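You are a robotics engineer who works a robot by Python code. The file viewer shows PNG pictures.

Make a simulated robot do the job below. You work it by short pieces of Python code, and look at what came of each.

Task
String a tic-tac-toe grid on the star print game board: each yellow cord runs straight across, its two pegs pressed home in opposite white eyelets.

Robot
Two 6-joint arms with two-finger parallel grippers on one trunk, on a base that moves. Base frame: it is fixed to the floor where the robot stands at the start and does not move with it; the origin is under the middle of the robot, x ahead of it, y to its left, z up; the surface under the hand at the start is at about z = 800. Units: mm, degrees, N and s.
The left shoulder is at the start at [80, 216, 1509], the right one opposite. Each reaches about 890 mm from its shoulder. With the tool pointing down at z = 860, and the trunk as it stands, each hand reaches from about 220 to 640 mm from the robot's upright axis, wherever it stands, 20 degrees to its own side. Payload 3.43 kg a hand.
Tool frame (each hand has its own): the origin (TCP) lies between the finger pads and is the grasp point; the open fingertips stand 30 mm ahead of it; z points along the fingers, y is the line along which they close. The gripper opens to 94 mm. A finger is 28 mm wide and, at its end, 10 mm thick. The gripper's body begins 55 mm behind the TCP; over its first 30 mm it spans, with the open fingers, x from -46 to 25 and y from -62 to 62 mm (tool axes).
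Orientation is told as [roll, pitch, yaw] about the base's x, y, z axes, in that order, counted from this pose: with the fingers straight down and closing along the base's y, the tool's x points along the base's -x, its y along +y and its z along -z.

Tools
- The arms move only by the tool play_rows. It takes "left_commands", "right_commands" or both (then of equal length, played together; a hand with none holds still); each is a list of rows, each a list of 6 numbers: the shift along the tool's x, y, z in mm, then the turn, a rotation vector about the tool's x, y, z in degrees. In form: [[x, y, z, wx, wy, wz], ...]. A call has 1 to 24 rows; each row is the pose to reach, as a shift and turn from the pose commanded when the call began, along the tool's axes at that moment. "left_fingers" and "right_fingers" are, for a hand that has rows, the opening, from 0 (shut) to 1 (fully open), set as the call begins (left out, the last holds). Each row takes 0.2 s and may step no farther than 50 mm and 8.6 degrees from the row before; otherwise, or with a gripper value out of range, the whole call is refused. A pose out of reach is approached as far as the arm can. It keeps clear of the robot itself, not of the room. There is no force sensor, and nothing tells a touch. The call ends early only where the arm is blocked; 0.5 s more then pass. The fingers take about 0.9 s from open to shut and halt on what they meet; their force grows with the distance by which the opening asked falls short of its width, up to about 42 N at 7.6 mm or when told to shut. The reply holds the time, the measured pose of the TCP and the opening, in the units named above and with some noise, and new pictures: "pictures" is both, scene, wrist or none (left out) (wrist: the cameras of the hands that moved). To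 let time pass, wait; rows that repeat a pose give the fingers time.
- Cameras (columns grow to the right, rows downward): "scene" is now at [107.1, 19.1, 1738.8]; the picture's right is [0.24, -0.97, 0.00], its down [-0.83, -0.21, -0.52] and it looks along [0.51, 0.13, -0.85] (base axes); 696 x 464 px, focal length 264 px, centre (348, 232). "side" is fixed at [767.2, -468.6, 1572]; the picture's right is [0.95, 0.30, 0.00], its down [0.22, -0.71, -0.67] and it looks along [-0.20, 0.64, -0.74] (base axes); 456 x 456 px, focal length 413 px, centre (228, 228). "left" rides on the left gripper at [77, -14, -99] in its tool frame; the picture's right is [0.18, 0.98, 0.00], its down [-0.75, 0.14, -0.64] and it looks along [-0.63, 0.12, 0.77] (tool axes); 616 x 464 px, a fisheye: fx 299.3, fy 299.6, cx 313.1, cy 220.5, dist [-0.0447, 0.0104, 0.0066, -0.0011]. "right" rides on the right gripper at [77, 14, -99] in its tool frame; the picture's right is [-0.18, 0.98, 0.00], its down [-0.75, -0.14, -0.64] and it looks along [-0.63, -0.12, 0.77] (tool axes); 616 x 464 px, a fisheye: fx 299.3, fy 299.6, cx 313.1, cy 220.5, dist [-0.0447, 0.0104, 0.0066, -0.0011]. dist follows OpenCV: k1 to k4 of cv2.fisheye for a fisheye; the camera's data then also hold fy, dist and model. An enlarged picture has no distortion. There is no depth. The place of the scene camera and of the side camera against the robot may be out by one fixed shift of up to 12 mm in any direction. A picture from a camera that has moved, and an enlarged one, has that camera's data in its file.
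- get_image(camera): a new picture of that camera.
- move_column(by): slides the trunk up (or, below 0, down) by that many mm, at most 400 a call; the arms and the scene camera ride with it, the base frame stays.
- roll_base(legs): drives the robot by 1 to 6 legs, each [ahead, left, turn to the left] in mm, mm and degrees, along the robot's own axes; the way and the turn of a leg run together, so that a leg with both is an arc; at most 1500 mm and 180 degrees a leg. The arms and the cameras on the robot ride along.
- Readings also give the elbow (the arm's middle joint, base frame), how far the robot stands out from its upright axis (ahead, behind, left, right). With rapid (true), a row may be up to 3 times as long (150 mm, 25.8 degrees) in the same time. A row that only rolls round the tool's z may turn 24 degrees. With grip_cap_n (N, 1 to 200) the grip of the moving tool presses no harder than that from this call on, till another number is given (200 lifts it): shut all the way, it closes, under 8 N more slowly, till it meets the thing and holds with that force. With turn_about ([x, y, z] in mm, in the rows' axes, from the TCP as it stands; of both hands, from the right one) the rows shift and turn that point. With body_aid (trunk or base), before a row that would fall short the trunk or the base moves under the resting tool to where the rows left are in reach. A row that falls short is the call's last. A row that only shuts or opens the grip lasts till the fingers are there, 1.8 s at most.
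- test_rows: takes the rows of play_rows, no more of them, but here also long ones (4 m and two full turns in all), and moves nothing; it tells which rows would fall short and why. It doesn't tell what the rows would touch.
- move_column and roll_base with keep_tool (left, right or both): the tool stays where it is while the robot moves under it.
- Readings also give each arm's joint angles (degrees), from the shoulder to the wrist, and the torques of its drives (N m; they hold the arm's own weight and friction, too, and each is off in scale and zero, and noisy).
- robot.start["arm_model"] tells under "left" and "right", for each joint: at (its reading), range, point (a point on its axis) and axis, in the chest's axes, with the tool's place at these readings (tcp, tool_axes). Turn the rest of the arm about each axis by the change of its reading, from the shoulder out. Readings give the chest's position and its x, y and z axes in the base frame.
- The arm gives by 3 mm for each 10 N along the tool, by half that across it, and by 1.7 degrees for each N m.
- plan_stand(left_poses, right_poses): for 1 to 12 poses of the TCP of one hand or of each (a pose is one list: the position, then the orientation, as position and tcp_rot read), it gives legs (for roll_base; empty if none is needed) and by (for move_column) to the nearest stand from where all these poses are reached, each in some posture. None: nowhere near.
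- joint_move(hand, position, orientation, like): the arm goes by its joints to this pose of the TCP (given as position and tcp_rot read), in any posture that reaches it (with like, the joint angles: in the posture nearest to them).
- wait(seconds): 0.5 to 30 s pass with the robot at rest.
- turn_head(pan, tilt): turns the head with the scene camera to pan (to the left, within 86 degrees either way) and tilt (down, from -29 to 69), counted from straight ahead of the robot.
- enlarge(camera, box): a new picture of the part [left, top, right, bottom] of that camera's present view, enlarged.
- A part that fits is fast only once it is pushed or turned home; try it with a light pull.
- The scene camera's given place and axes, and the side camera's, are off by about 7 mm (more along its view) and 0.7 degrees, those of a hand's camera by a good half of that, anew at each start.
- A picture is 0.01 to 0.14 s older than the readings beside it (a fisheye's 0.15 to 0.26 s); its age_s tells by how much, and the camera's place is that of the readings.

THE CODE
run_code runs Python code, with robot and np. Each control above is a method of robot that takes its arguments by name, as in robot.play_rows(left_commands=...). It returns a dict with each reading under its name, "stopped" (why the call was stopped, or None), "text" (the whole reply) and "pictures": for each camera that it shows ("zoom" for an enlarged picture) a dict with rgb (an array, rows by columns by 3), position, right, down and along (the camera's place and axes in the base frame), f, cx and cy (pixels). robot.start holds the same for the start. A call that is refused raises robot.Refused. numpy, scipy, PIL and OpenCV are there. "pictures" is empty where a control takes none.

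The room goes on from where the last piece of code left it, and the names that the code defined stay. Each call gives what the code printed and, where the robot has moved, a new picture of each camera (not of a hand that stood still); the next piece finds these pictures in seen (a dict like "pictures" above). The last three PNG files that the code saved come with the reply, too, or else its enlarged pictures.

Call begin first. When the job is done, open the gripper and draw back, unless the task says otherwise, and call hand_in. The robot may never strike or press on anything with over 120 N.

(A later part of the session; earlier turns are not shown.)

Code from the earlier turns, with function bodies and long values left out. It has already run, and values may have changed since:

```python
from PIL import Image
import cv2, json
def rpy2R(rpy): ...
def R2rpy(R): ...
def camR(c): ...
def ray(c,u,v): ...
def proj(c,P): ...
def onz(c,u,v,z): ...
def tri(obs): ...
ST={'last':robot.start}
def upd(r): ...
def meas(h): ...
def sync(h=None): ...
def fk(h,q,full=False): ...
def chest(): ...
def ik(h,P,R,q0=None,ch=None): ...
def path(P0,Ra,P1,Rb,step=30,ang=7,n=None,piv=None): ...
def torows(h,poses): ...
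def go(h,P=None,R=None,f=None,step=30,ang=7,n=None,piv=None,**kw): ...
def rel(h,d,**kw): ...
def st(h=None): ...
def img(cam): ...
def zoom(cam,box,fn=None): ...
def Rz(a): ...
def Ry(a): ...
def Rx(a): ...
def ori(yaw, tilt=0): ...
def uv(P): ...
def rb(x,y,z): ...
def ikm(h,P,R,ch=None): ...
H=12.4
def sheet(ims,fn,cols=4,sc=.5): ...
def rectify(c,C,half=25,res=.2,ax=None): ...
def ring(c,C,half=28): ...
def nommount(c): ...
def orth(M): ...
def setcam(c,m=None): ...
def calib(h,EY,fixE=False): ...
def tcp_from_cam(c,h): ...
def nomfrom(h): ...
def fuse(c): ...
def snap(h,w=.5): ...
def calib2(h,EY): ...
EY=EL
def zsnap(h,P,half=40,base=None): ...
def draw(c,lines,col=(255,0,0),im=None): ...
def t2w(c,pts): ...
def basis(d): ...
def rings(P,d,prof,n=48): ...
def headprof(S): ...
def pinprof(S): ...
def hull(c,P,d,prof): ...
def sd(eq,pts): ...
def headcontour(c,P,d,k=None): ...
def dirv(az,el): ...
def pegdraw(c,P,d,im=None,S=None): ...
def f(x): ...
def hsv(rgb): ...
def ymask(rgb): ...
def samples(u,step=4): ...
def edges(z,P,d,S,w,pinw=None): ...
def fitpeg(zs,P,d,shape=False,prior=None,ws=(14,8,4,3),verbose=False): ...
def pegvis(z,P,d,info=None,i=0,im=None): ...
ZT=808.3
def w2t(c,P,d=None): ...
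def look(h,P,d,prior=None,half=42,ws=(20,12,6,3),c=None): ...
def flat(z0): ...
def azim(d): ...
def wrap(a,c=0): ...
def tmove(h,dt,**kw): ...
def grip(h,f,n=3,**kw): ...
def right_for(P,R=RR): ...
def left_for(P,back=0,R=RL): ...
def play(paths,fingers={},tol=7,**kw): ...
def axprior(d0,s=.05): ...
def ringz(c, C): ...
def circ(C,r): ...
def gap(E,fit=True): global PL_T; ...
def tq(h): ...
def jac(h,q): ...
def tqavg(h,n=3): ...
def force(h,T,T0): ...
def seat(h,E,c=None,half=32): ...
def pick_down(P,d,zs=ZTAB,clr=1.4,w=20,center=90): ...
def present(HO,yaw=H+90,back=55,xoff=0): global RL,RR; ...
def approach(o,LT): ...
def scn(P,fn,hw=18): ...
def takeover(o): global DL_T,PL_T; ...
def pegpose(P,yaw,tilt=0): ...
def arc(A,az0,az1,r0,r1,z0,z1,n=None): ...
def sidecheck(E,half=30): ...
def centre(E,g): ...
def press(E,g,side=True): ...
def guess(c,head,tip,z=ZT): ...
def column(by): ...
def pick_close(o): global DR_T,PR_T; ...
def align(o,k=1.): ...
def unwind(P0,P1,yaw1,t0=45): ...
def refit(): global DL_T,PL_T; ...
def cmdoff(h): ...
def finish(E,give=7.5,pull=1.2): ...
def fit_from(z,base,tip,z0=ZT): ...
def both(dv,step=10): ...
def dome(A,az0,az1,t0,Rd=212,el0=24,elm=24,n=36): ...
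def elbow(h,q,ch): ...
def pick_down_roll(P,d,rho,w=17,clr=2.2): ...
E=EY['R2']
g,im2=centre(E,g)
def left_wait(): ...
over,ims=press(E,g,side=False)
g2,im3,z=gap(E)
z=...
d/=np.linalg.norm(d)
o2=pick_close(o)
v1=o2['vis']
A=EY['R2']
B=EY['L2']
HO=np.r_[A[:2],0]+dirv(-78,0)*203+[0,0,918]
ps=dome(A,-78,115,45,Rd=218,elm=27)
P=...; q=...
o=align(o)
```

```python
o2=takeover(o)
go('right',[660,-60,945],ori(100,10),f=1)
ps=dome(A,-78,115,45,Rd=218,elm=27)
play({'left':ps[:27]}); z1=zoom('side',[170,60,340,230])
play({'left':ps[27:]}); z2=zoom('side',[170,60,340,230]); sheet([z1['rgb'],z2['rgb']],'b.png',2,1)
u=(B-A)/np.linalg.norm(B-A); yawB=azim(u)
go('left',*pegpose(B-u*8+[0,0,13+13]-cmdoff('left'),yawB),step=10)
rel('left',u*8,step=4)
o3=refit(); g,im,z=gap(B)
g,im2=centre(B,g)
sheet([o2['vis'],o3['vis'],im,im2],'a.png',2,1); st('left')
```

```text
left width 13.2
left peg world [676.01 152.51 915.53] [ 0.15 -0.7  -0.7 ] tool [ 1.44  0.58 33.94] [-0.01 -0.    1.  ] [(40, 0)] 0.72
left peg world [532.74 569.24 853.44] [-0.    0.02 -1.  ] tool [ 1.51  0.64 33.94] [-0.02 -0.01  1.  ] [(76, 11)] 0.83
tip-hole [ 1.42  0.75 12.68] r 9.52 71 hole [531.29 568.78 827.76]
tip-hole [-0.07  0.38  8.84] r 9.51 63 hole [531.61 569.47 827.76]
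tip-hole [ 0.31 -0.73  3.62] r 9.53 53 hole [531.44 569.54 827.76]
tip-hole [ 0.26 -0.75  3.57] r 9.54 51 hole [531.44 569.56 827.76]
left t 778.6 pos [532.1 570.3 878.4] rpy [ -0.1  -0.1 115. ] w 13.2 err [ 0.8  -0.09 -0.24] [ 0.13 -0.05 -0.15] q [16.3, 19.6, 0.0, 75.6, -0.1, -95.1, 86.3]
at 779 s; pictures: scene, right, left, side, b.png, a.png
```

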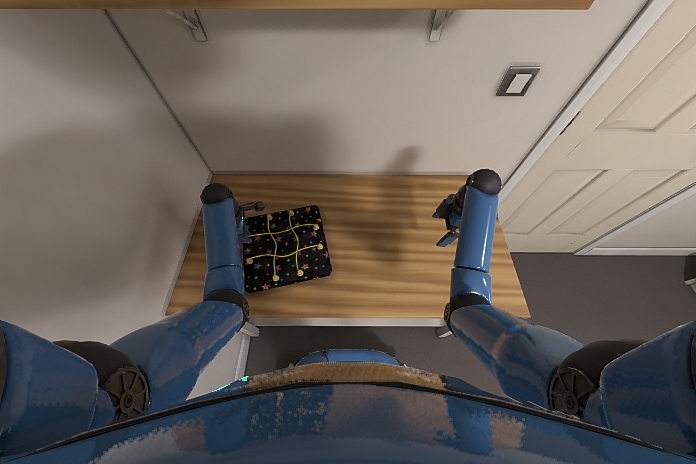

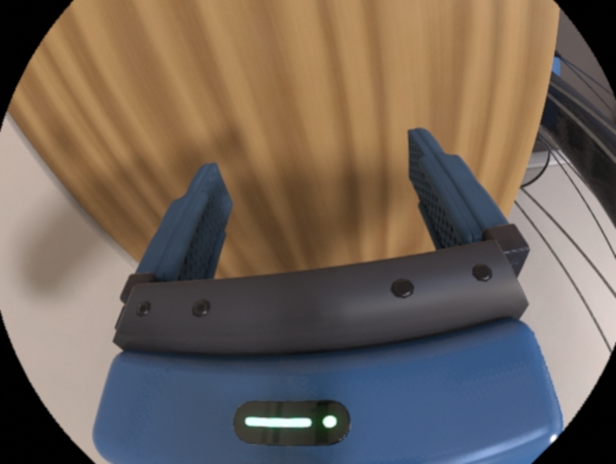

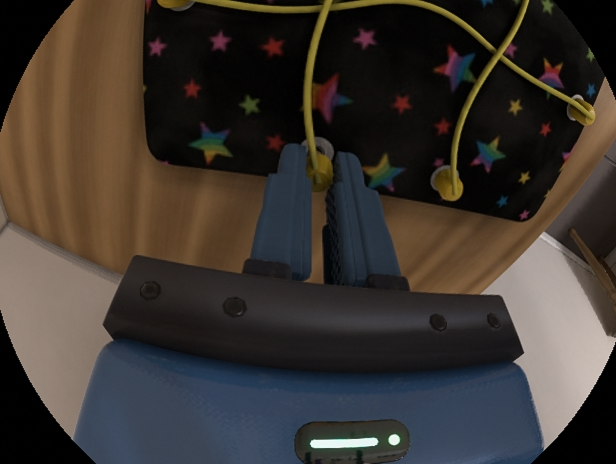

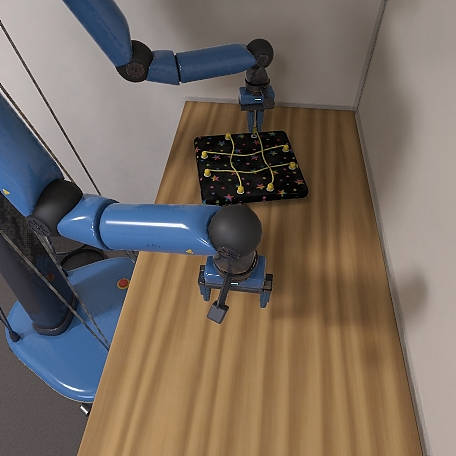

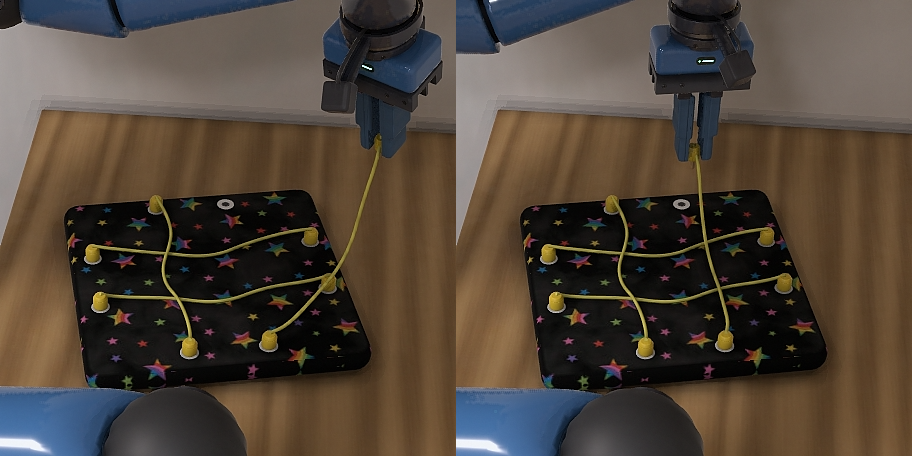

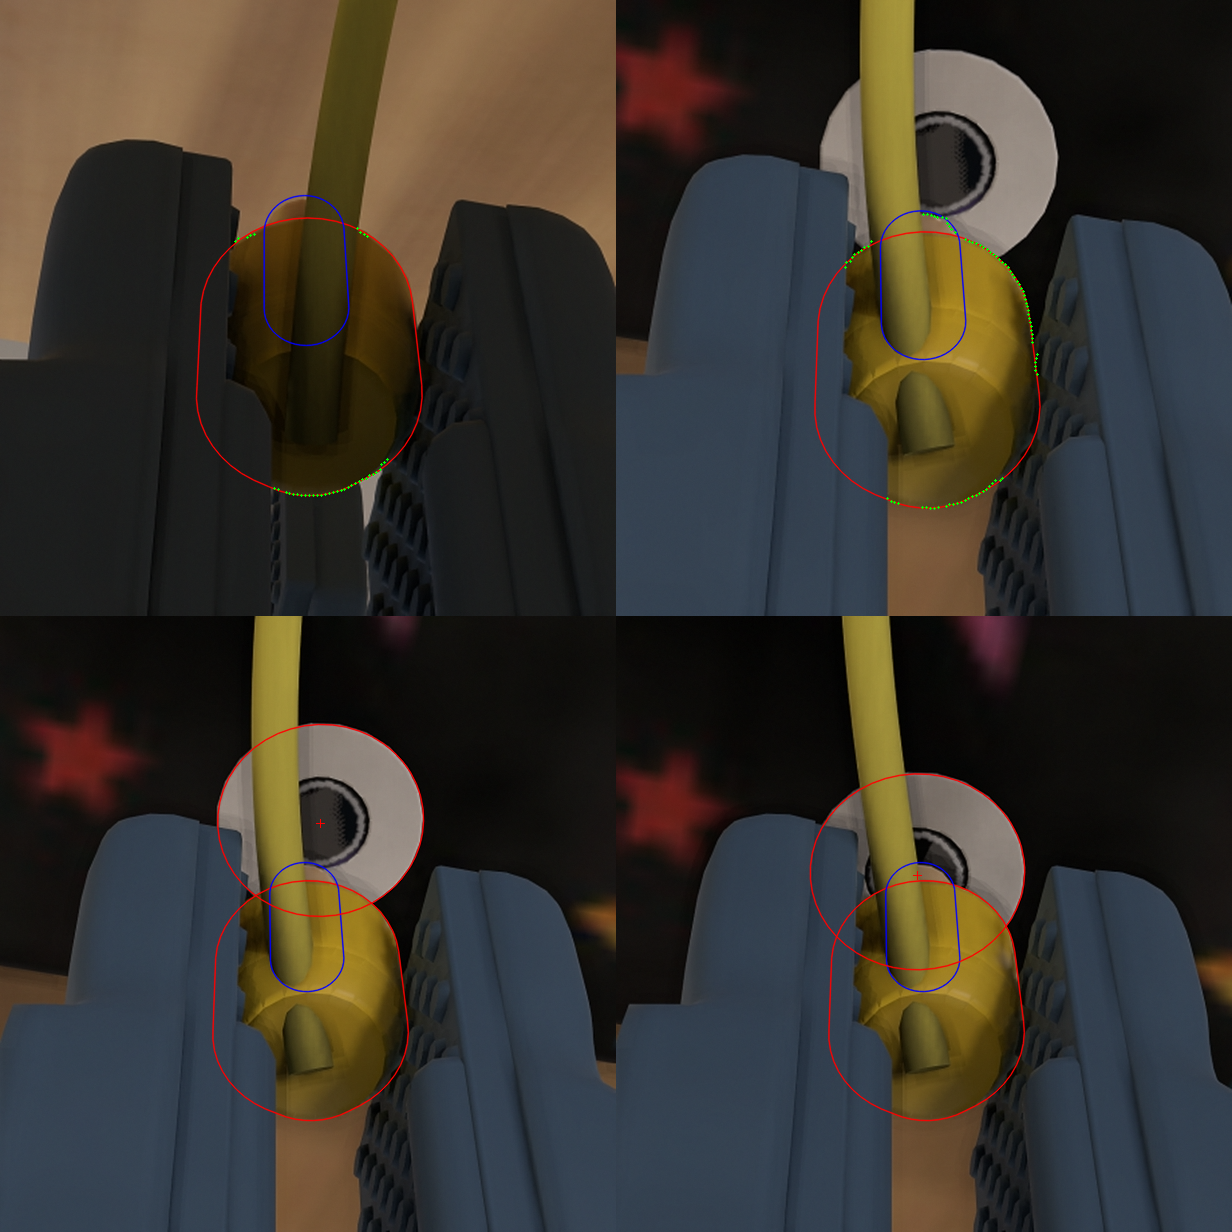

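```python
over,ims=press(B,g,side=False); print(over)
g2,im3,z=gap(B)
if over is not None:
    oL=finish(B); sheet([im3,oL['vis']],'a.png',2,1)
    rel('left',[0,0,45],step=25)
    zoom('side',[180,100,320,240],'b.png')
```

```text
cmd depth 4.0 above seat 9.0 give -0.1 F [4.61 0.29 0.48]
  cmd depth 8.0 above seat 5.1 give -0.0 F [3.66 0.53 1.86]
  cmd depth 12.0 above seat 2.9 give 1.8 F [3.49 0.68 3.17]
  cmd depth 15.0 above seat 0.3 give 2.2 F [3.12 0.55 5.24]
  cmd depth 18.0 above seat 0.2 give 5.1 F [ 1.16  0.31 10.96]
  cmd depth 20.5 above seat 0.1 give 7.5 F [-0.2  -1.91 14.35]
7.5
tip-hole [  0.22   0.25 -12.3 ] r 9.5 20 hole [530.8  569.48 827.76]
  pull: z pressed/neutral/pulled 861.8 861.8 861.8 F [ 0.67 -2.21 -2.88]
  pressed again 861.8
left peg world [531.76 569.22 829.35] [-0.01  0.   -1.  ] tool [ 2.34  0.04 55.  ] [-0. -0.  1.] [(168, 0)] 0.98
  ring [531.26 569.83 827.76] 9.55 69  head-ring [ 0.5  -0.61  1.59]
  height if centred -0.02
at 801 s; pictures: scene, left, side, a.png, b.png
```

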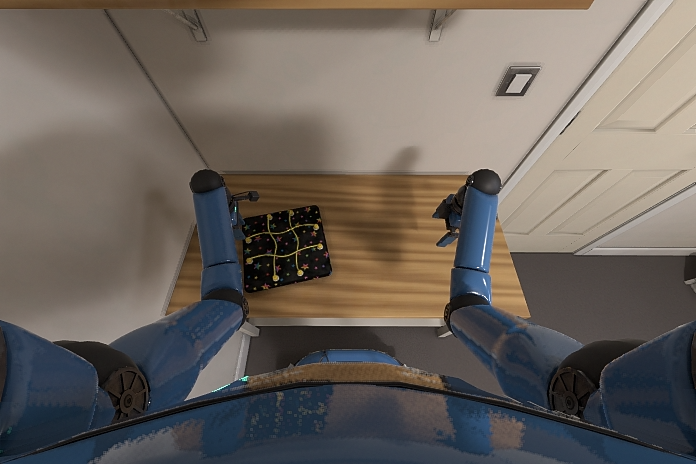

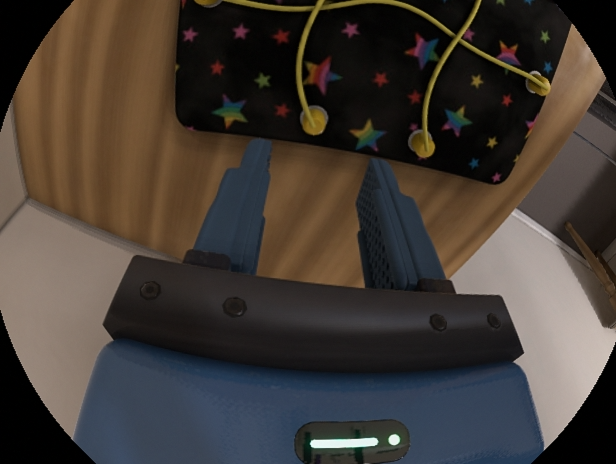

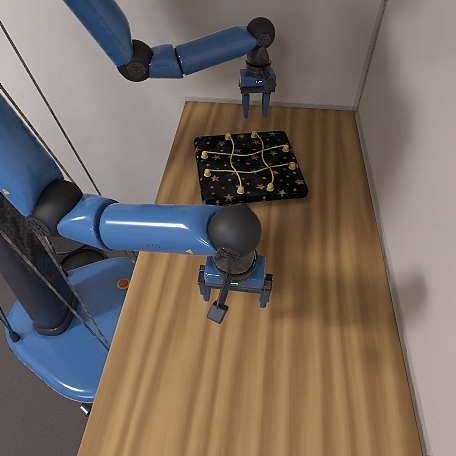

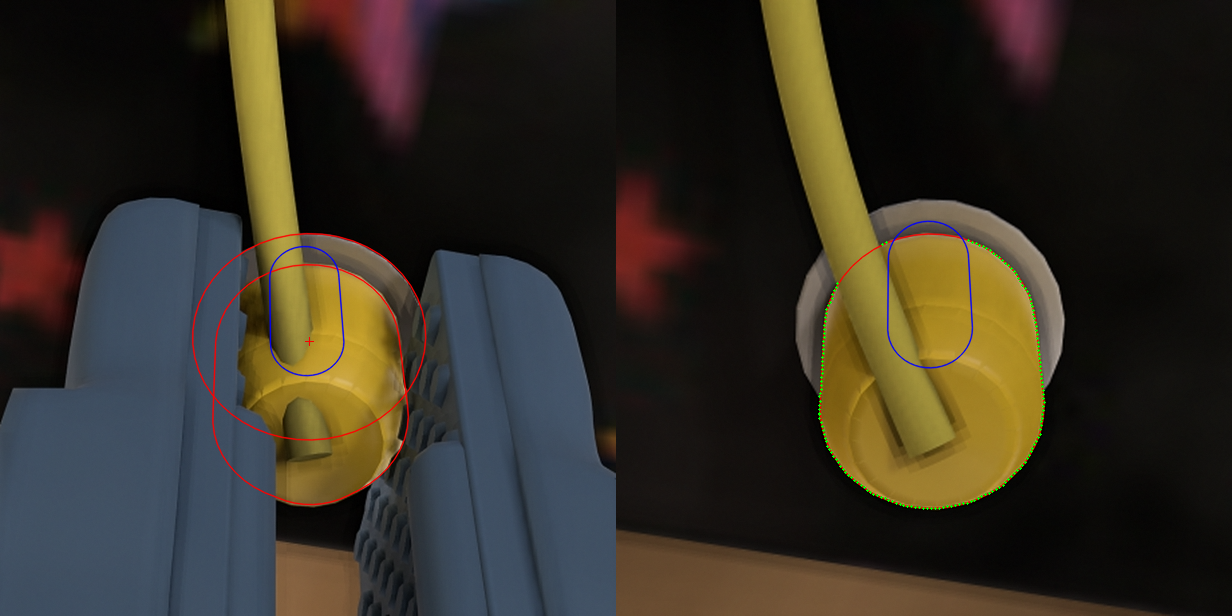

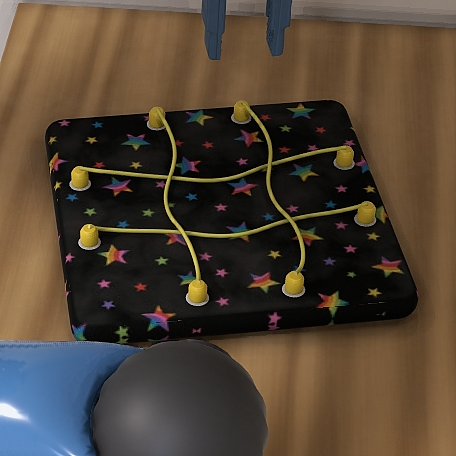

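```python
go('left',[470,520,960],ori(30,10),ang=8,f=1)
go('right',[600,200,900],ori(115,30))
c=snap('right'); cc=setcam(c)
ims=[]
for k in ['N1','N2','F1','F2','R1','R2','L1','L2']:
    uu=proj(cc,EY[k]); print(k,uu)
go('right',[620,235,905],ori(112,38))
grip('right',1,2)
c=snap('right')
for k in ['R1','R2','N1','F1','N2','F2','L1','L2']:
    dist=np.linalg.norm(EY[k]-setcam(c)['position'])
    z=zsnap('right',EY[k]+[0,0,8],max(14,300*22/dist),c); im=z['rgb'].copy(); cv2.putText(im,k,(10,50),0,1.6,(255,255,255),3); ims.append(im)
sheet(ims,'a.png',4,.5)
cs=img('scene'); uu=proj(cs,np.mean(list(EY.values()),0)); zs=zoom('scene',[uu[0]-75,uu[1]-52,uu[0]+75,uu[1]+52],'b.png')
```

```text
N1 [392.67 208.12]
N2 [387.31 229.56]
F1 [197.14 235.98]
F2 [223.53 251.25]
R1 [311.3  187.38]
R2 [227.65 201.3 ]
L1 [335.16 251.14]
L2 [287.56 257.17]
at 809 s; pictures: scene, right, left, side, a.png, b.png
```

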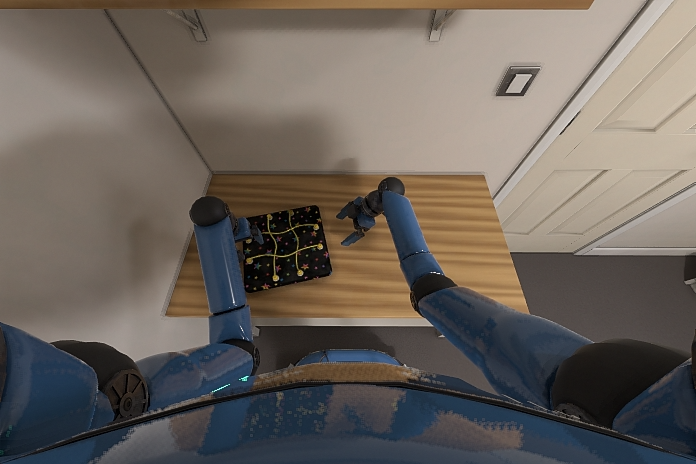

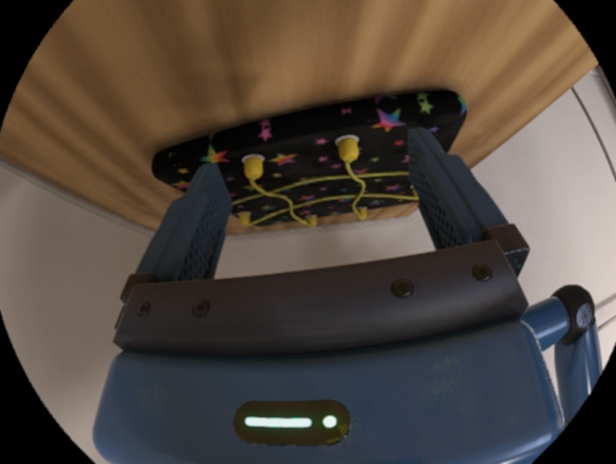

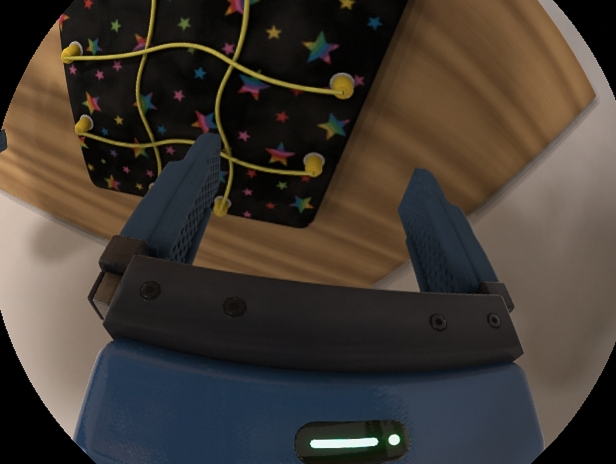

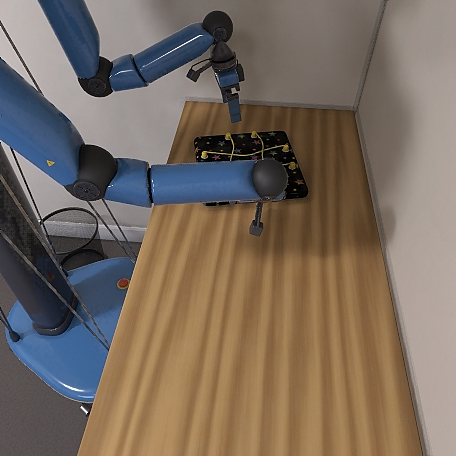

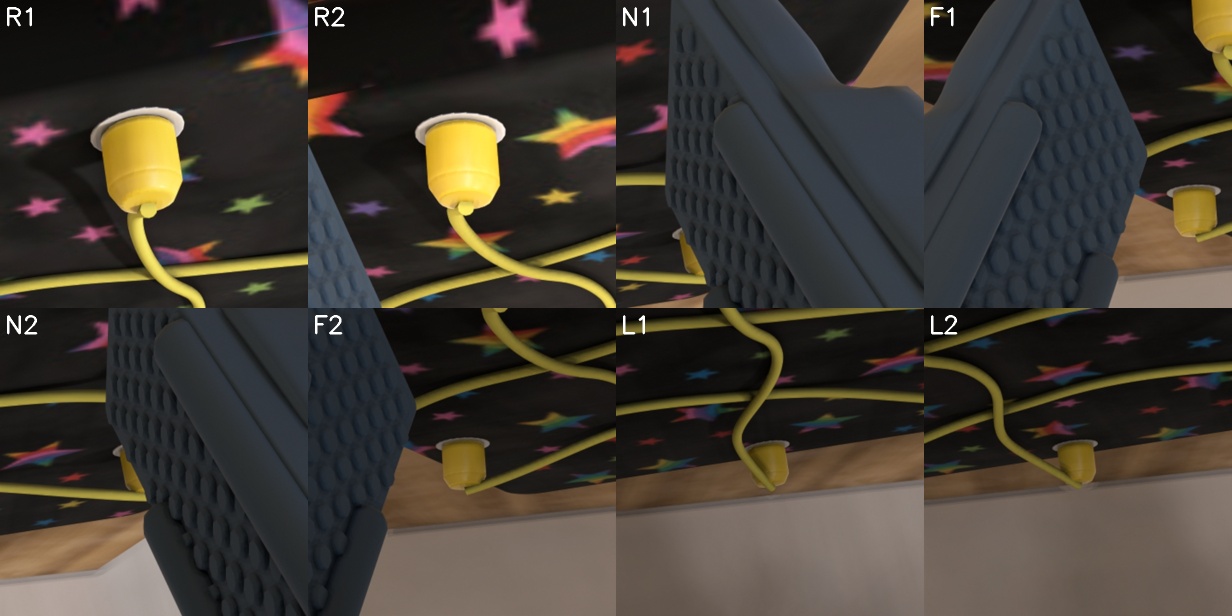

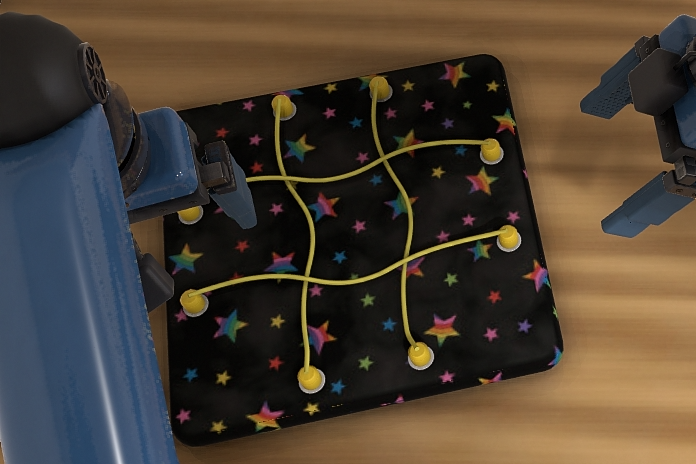

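```python
ims=[]
def view(ks):
    c=snap('right')
    for k in ks:
        dist=np.linalg.norm(EY[k]-setcam(c)['position'])
        z=zsnap('right',EY[k]+[0,0,8],max(14,300*22/dist),c); im=z['rgb'].copy(); cv2.putText(im,k,(10,50),0,1.6,(255,255,255),3); ims.append(im)
go('right',[505,260,900],ori(112,36)); view(['N1','N2','L1'])
go('right',[660,330,900],ori(95,36)); view(['F1'])
sheet(ims,'a.png',2,.8)
go('right',[560,-60,980],ori(40,15),ang=8)
go('right',[540,-100,1020],ori(H,25))
go('left',rb(420,400,1030),ori(H,30))
st()
cs=img('scene'); uu=proj(cs,np.mean(list(EY.values()),0)); zs=zoom('scene',[uu[0]-75,uu[1]-52,uu[0]+75,uu[1]+52],'b.png')
zz=zoom('side',[180,100,320,240],'c.png')
```

```text
left t 819.0 pos [ 406.1  596.6 1028.7] rpy [  0.1 -29.9  12.4] w 93.8 err [-0.19  1.7  -1.3 ] [0.06 0.12 0.05] q [37.9, -2.6, 0.0, 127.4, 18.0, -99.9, -30.8]
right t 819.0 pos [ 538.1  -99.7 1018.9] rpy [  0.2 -25.4  12.5] w 93.6 err [-1.9  0.3 -1.1] [ 0.26 -0.35  0.19] q [21.4, -11.3, 0.0, 135.2, 9.4, -99.9, -18.0]
at 819 s; pictures: scene, right, left, side, a.png, b.png, c.png
```

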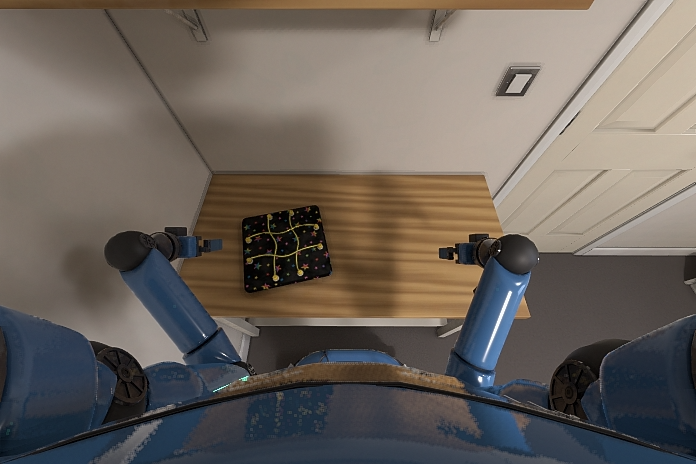

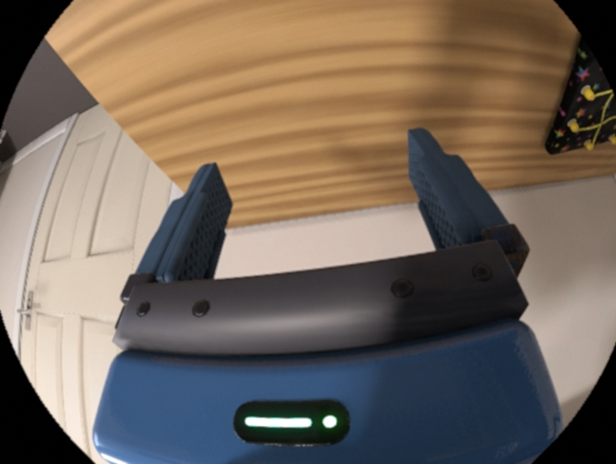

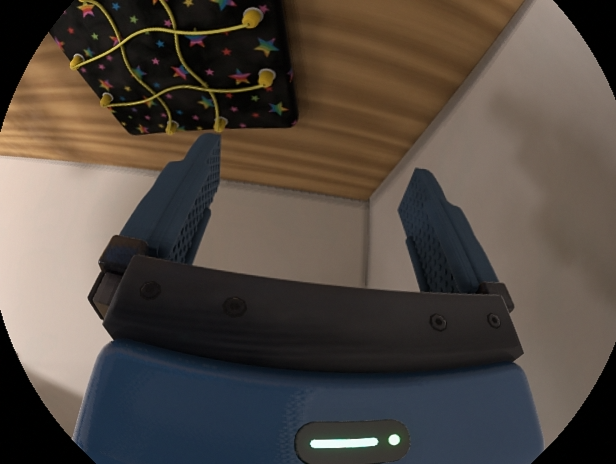

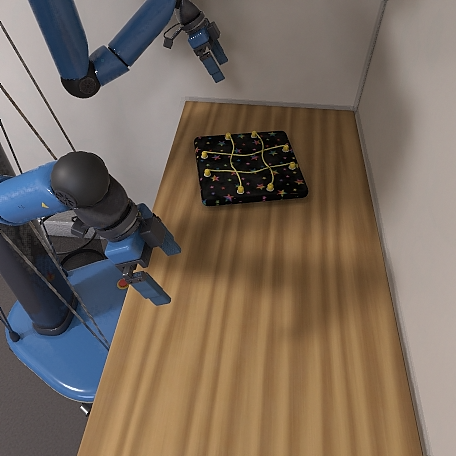

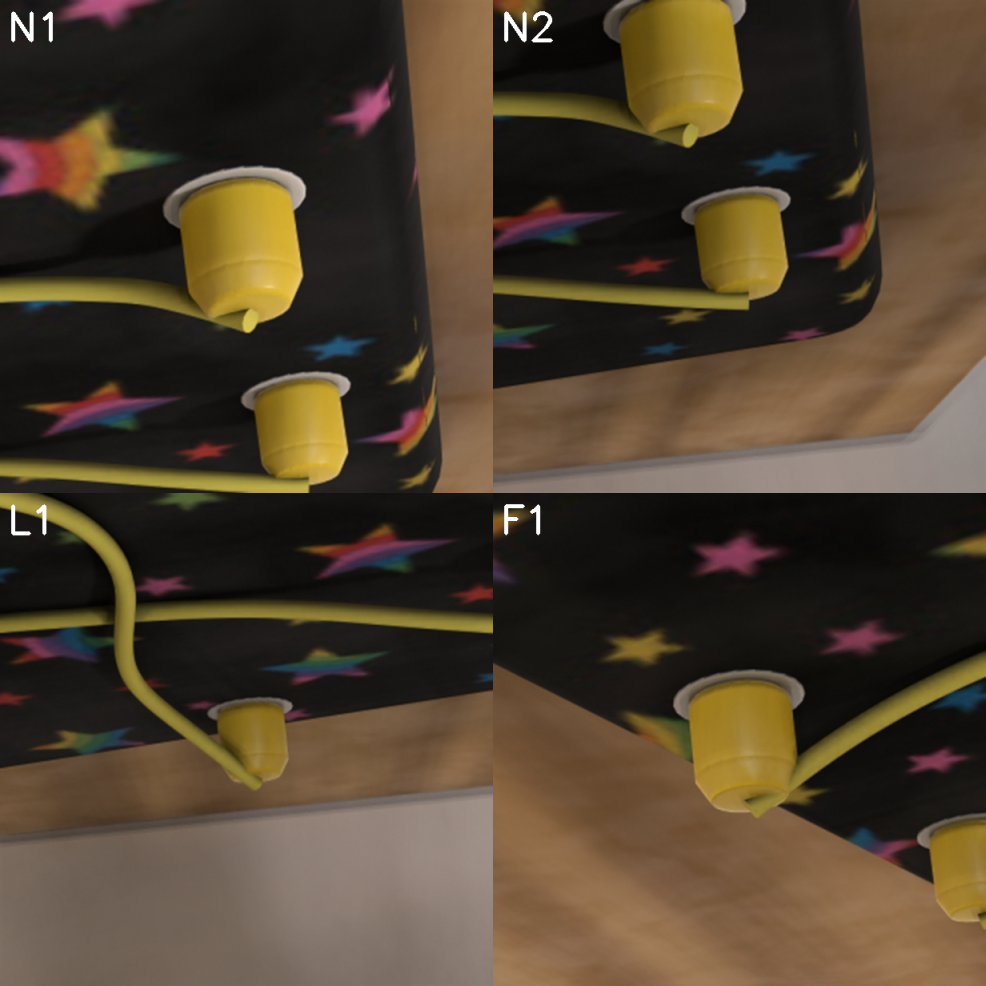

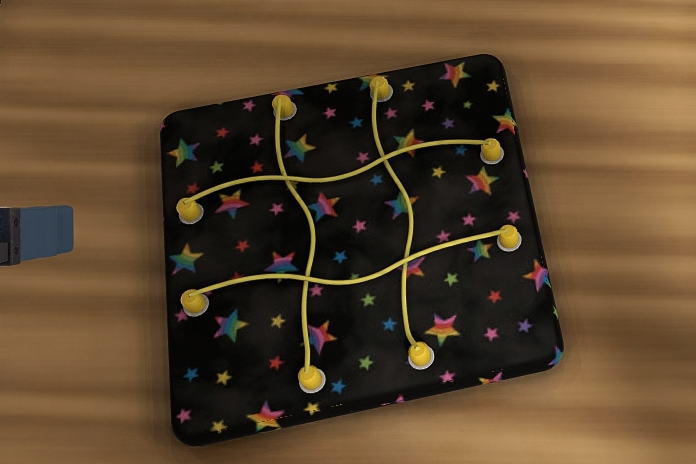

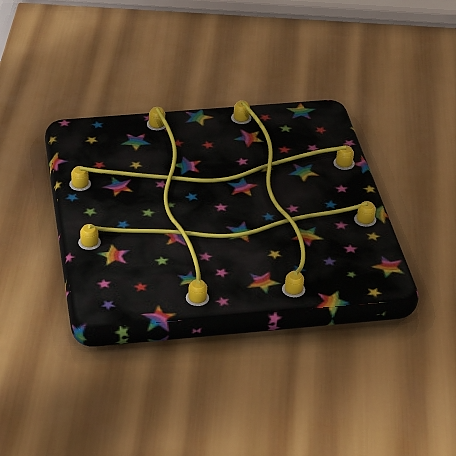

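```python
upd(robot.wait(seconds=6))
zz2=zoom('side',[180,100,320,240],'a.png')
print(np.abs(ymask(zz2['rgb']).astype(int)-ymask(zz['rgb'])).sum(),ymask(zz['rgb']).sum())
zoom('side',[0,150,200,350],'b.png'); st()
```

```text
235 6845
left t 825.0 pos [ 406.1  596.4 1028.8] rpy [  0.1 -29.9  12.4] w 93.8 err [-0.19  1.5  -1.2 ] [0.06 0.12 0.05] q [37.9, -2.6, 0.0, 127.5, 18.0, -99.9, -30.8]
right t 825.0 pos [ 538.4  -99.8 1018.7] rpy [  0.2 -25.4  12.5] w 93.6 err [-1.6  0.2 -1.3] [ 0.26 -0.35  0.19] q [21.4, -11.3, 0.0, 135.2, 9.4, -99.9, -18.0]
at 825 s; pictures: scene, side, a.png, b.png
```

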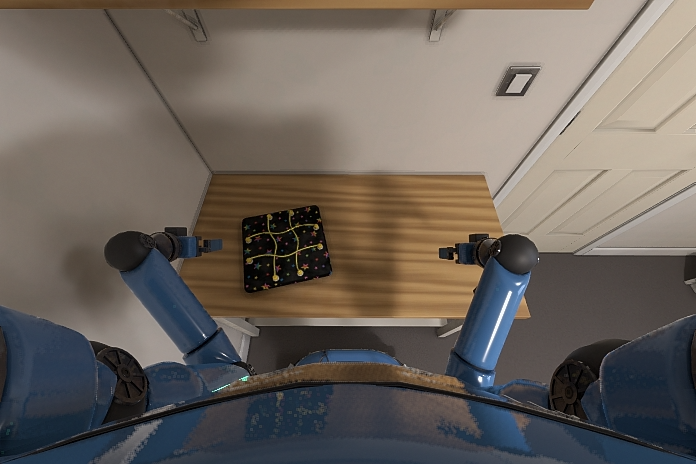

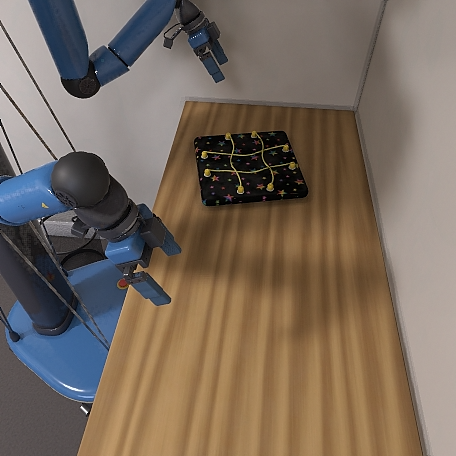

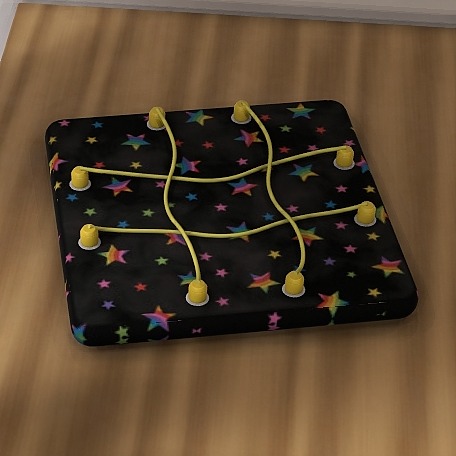

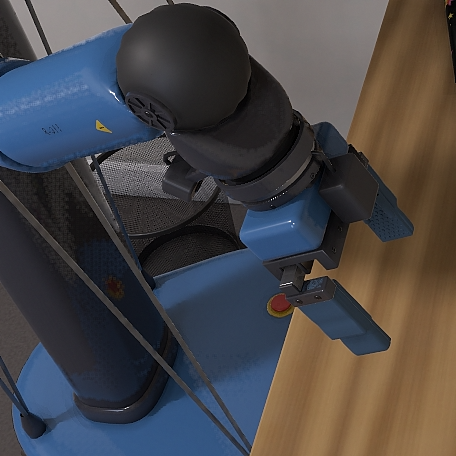

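Request:
hand_in()

```text
Handed in.
```

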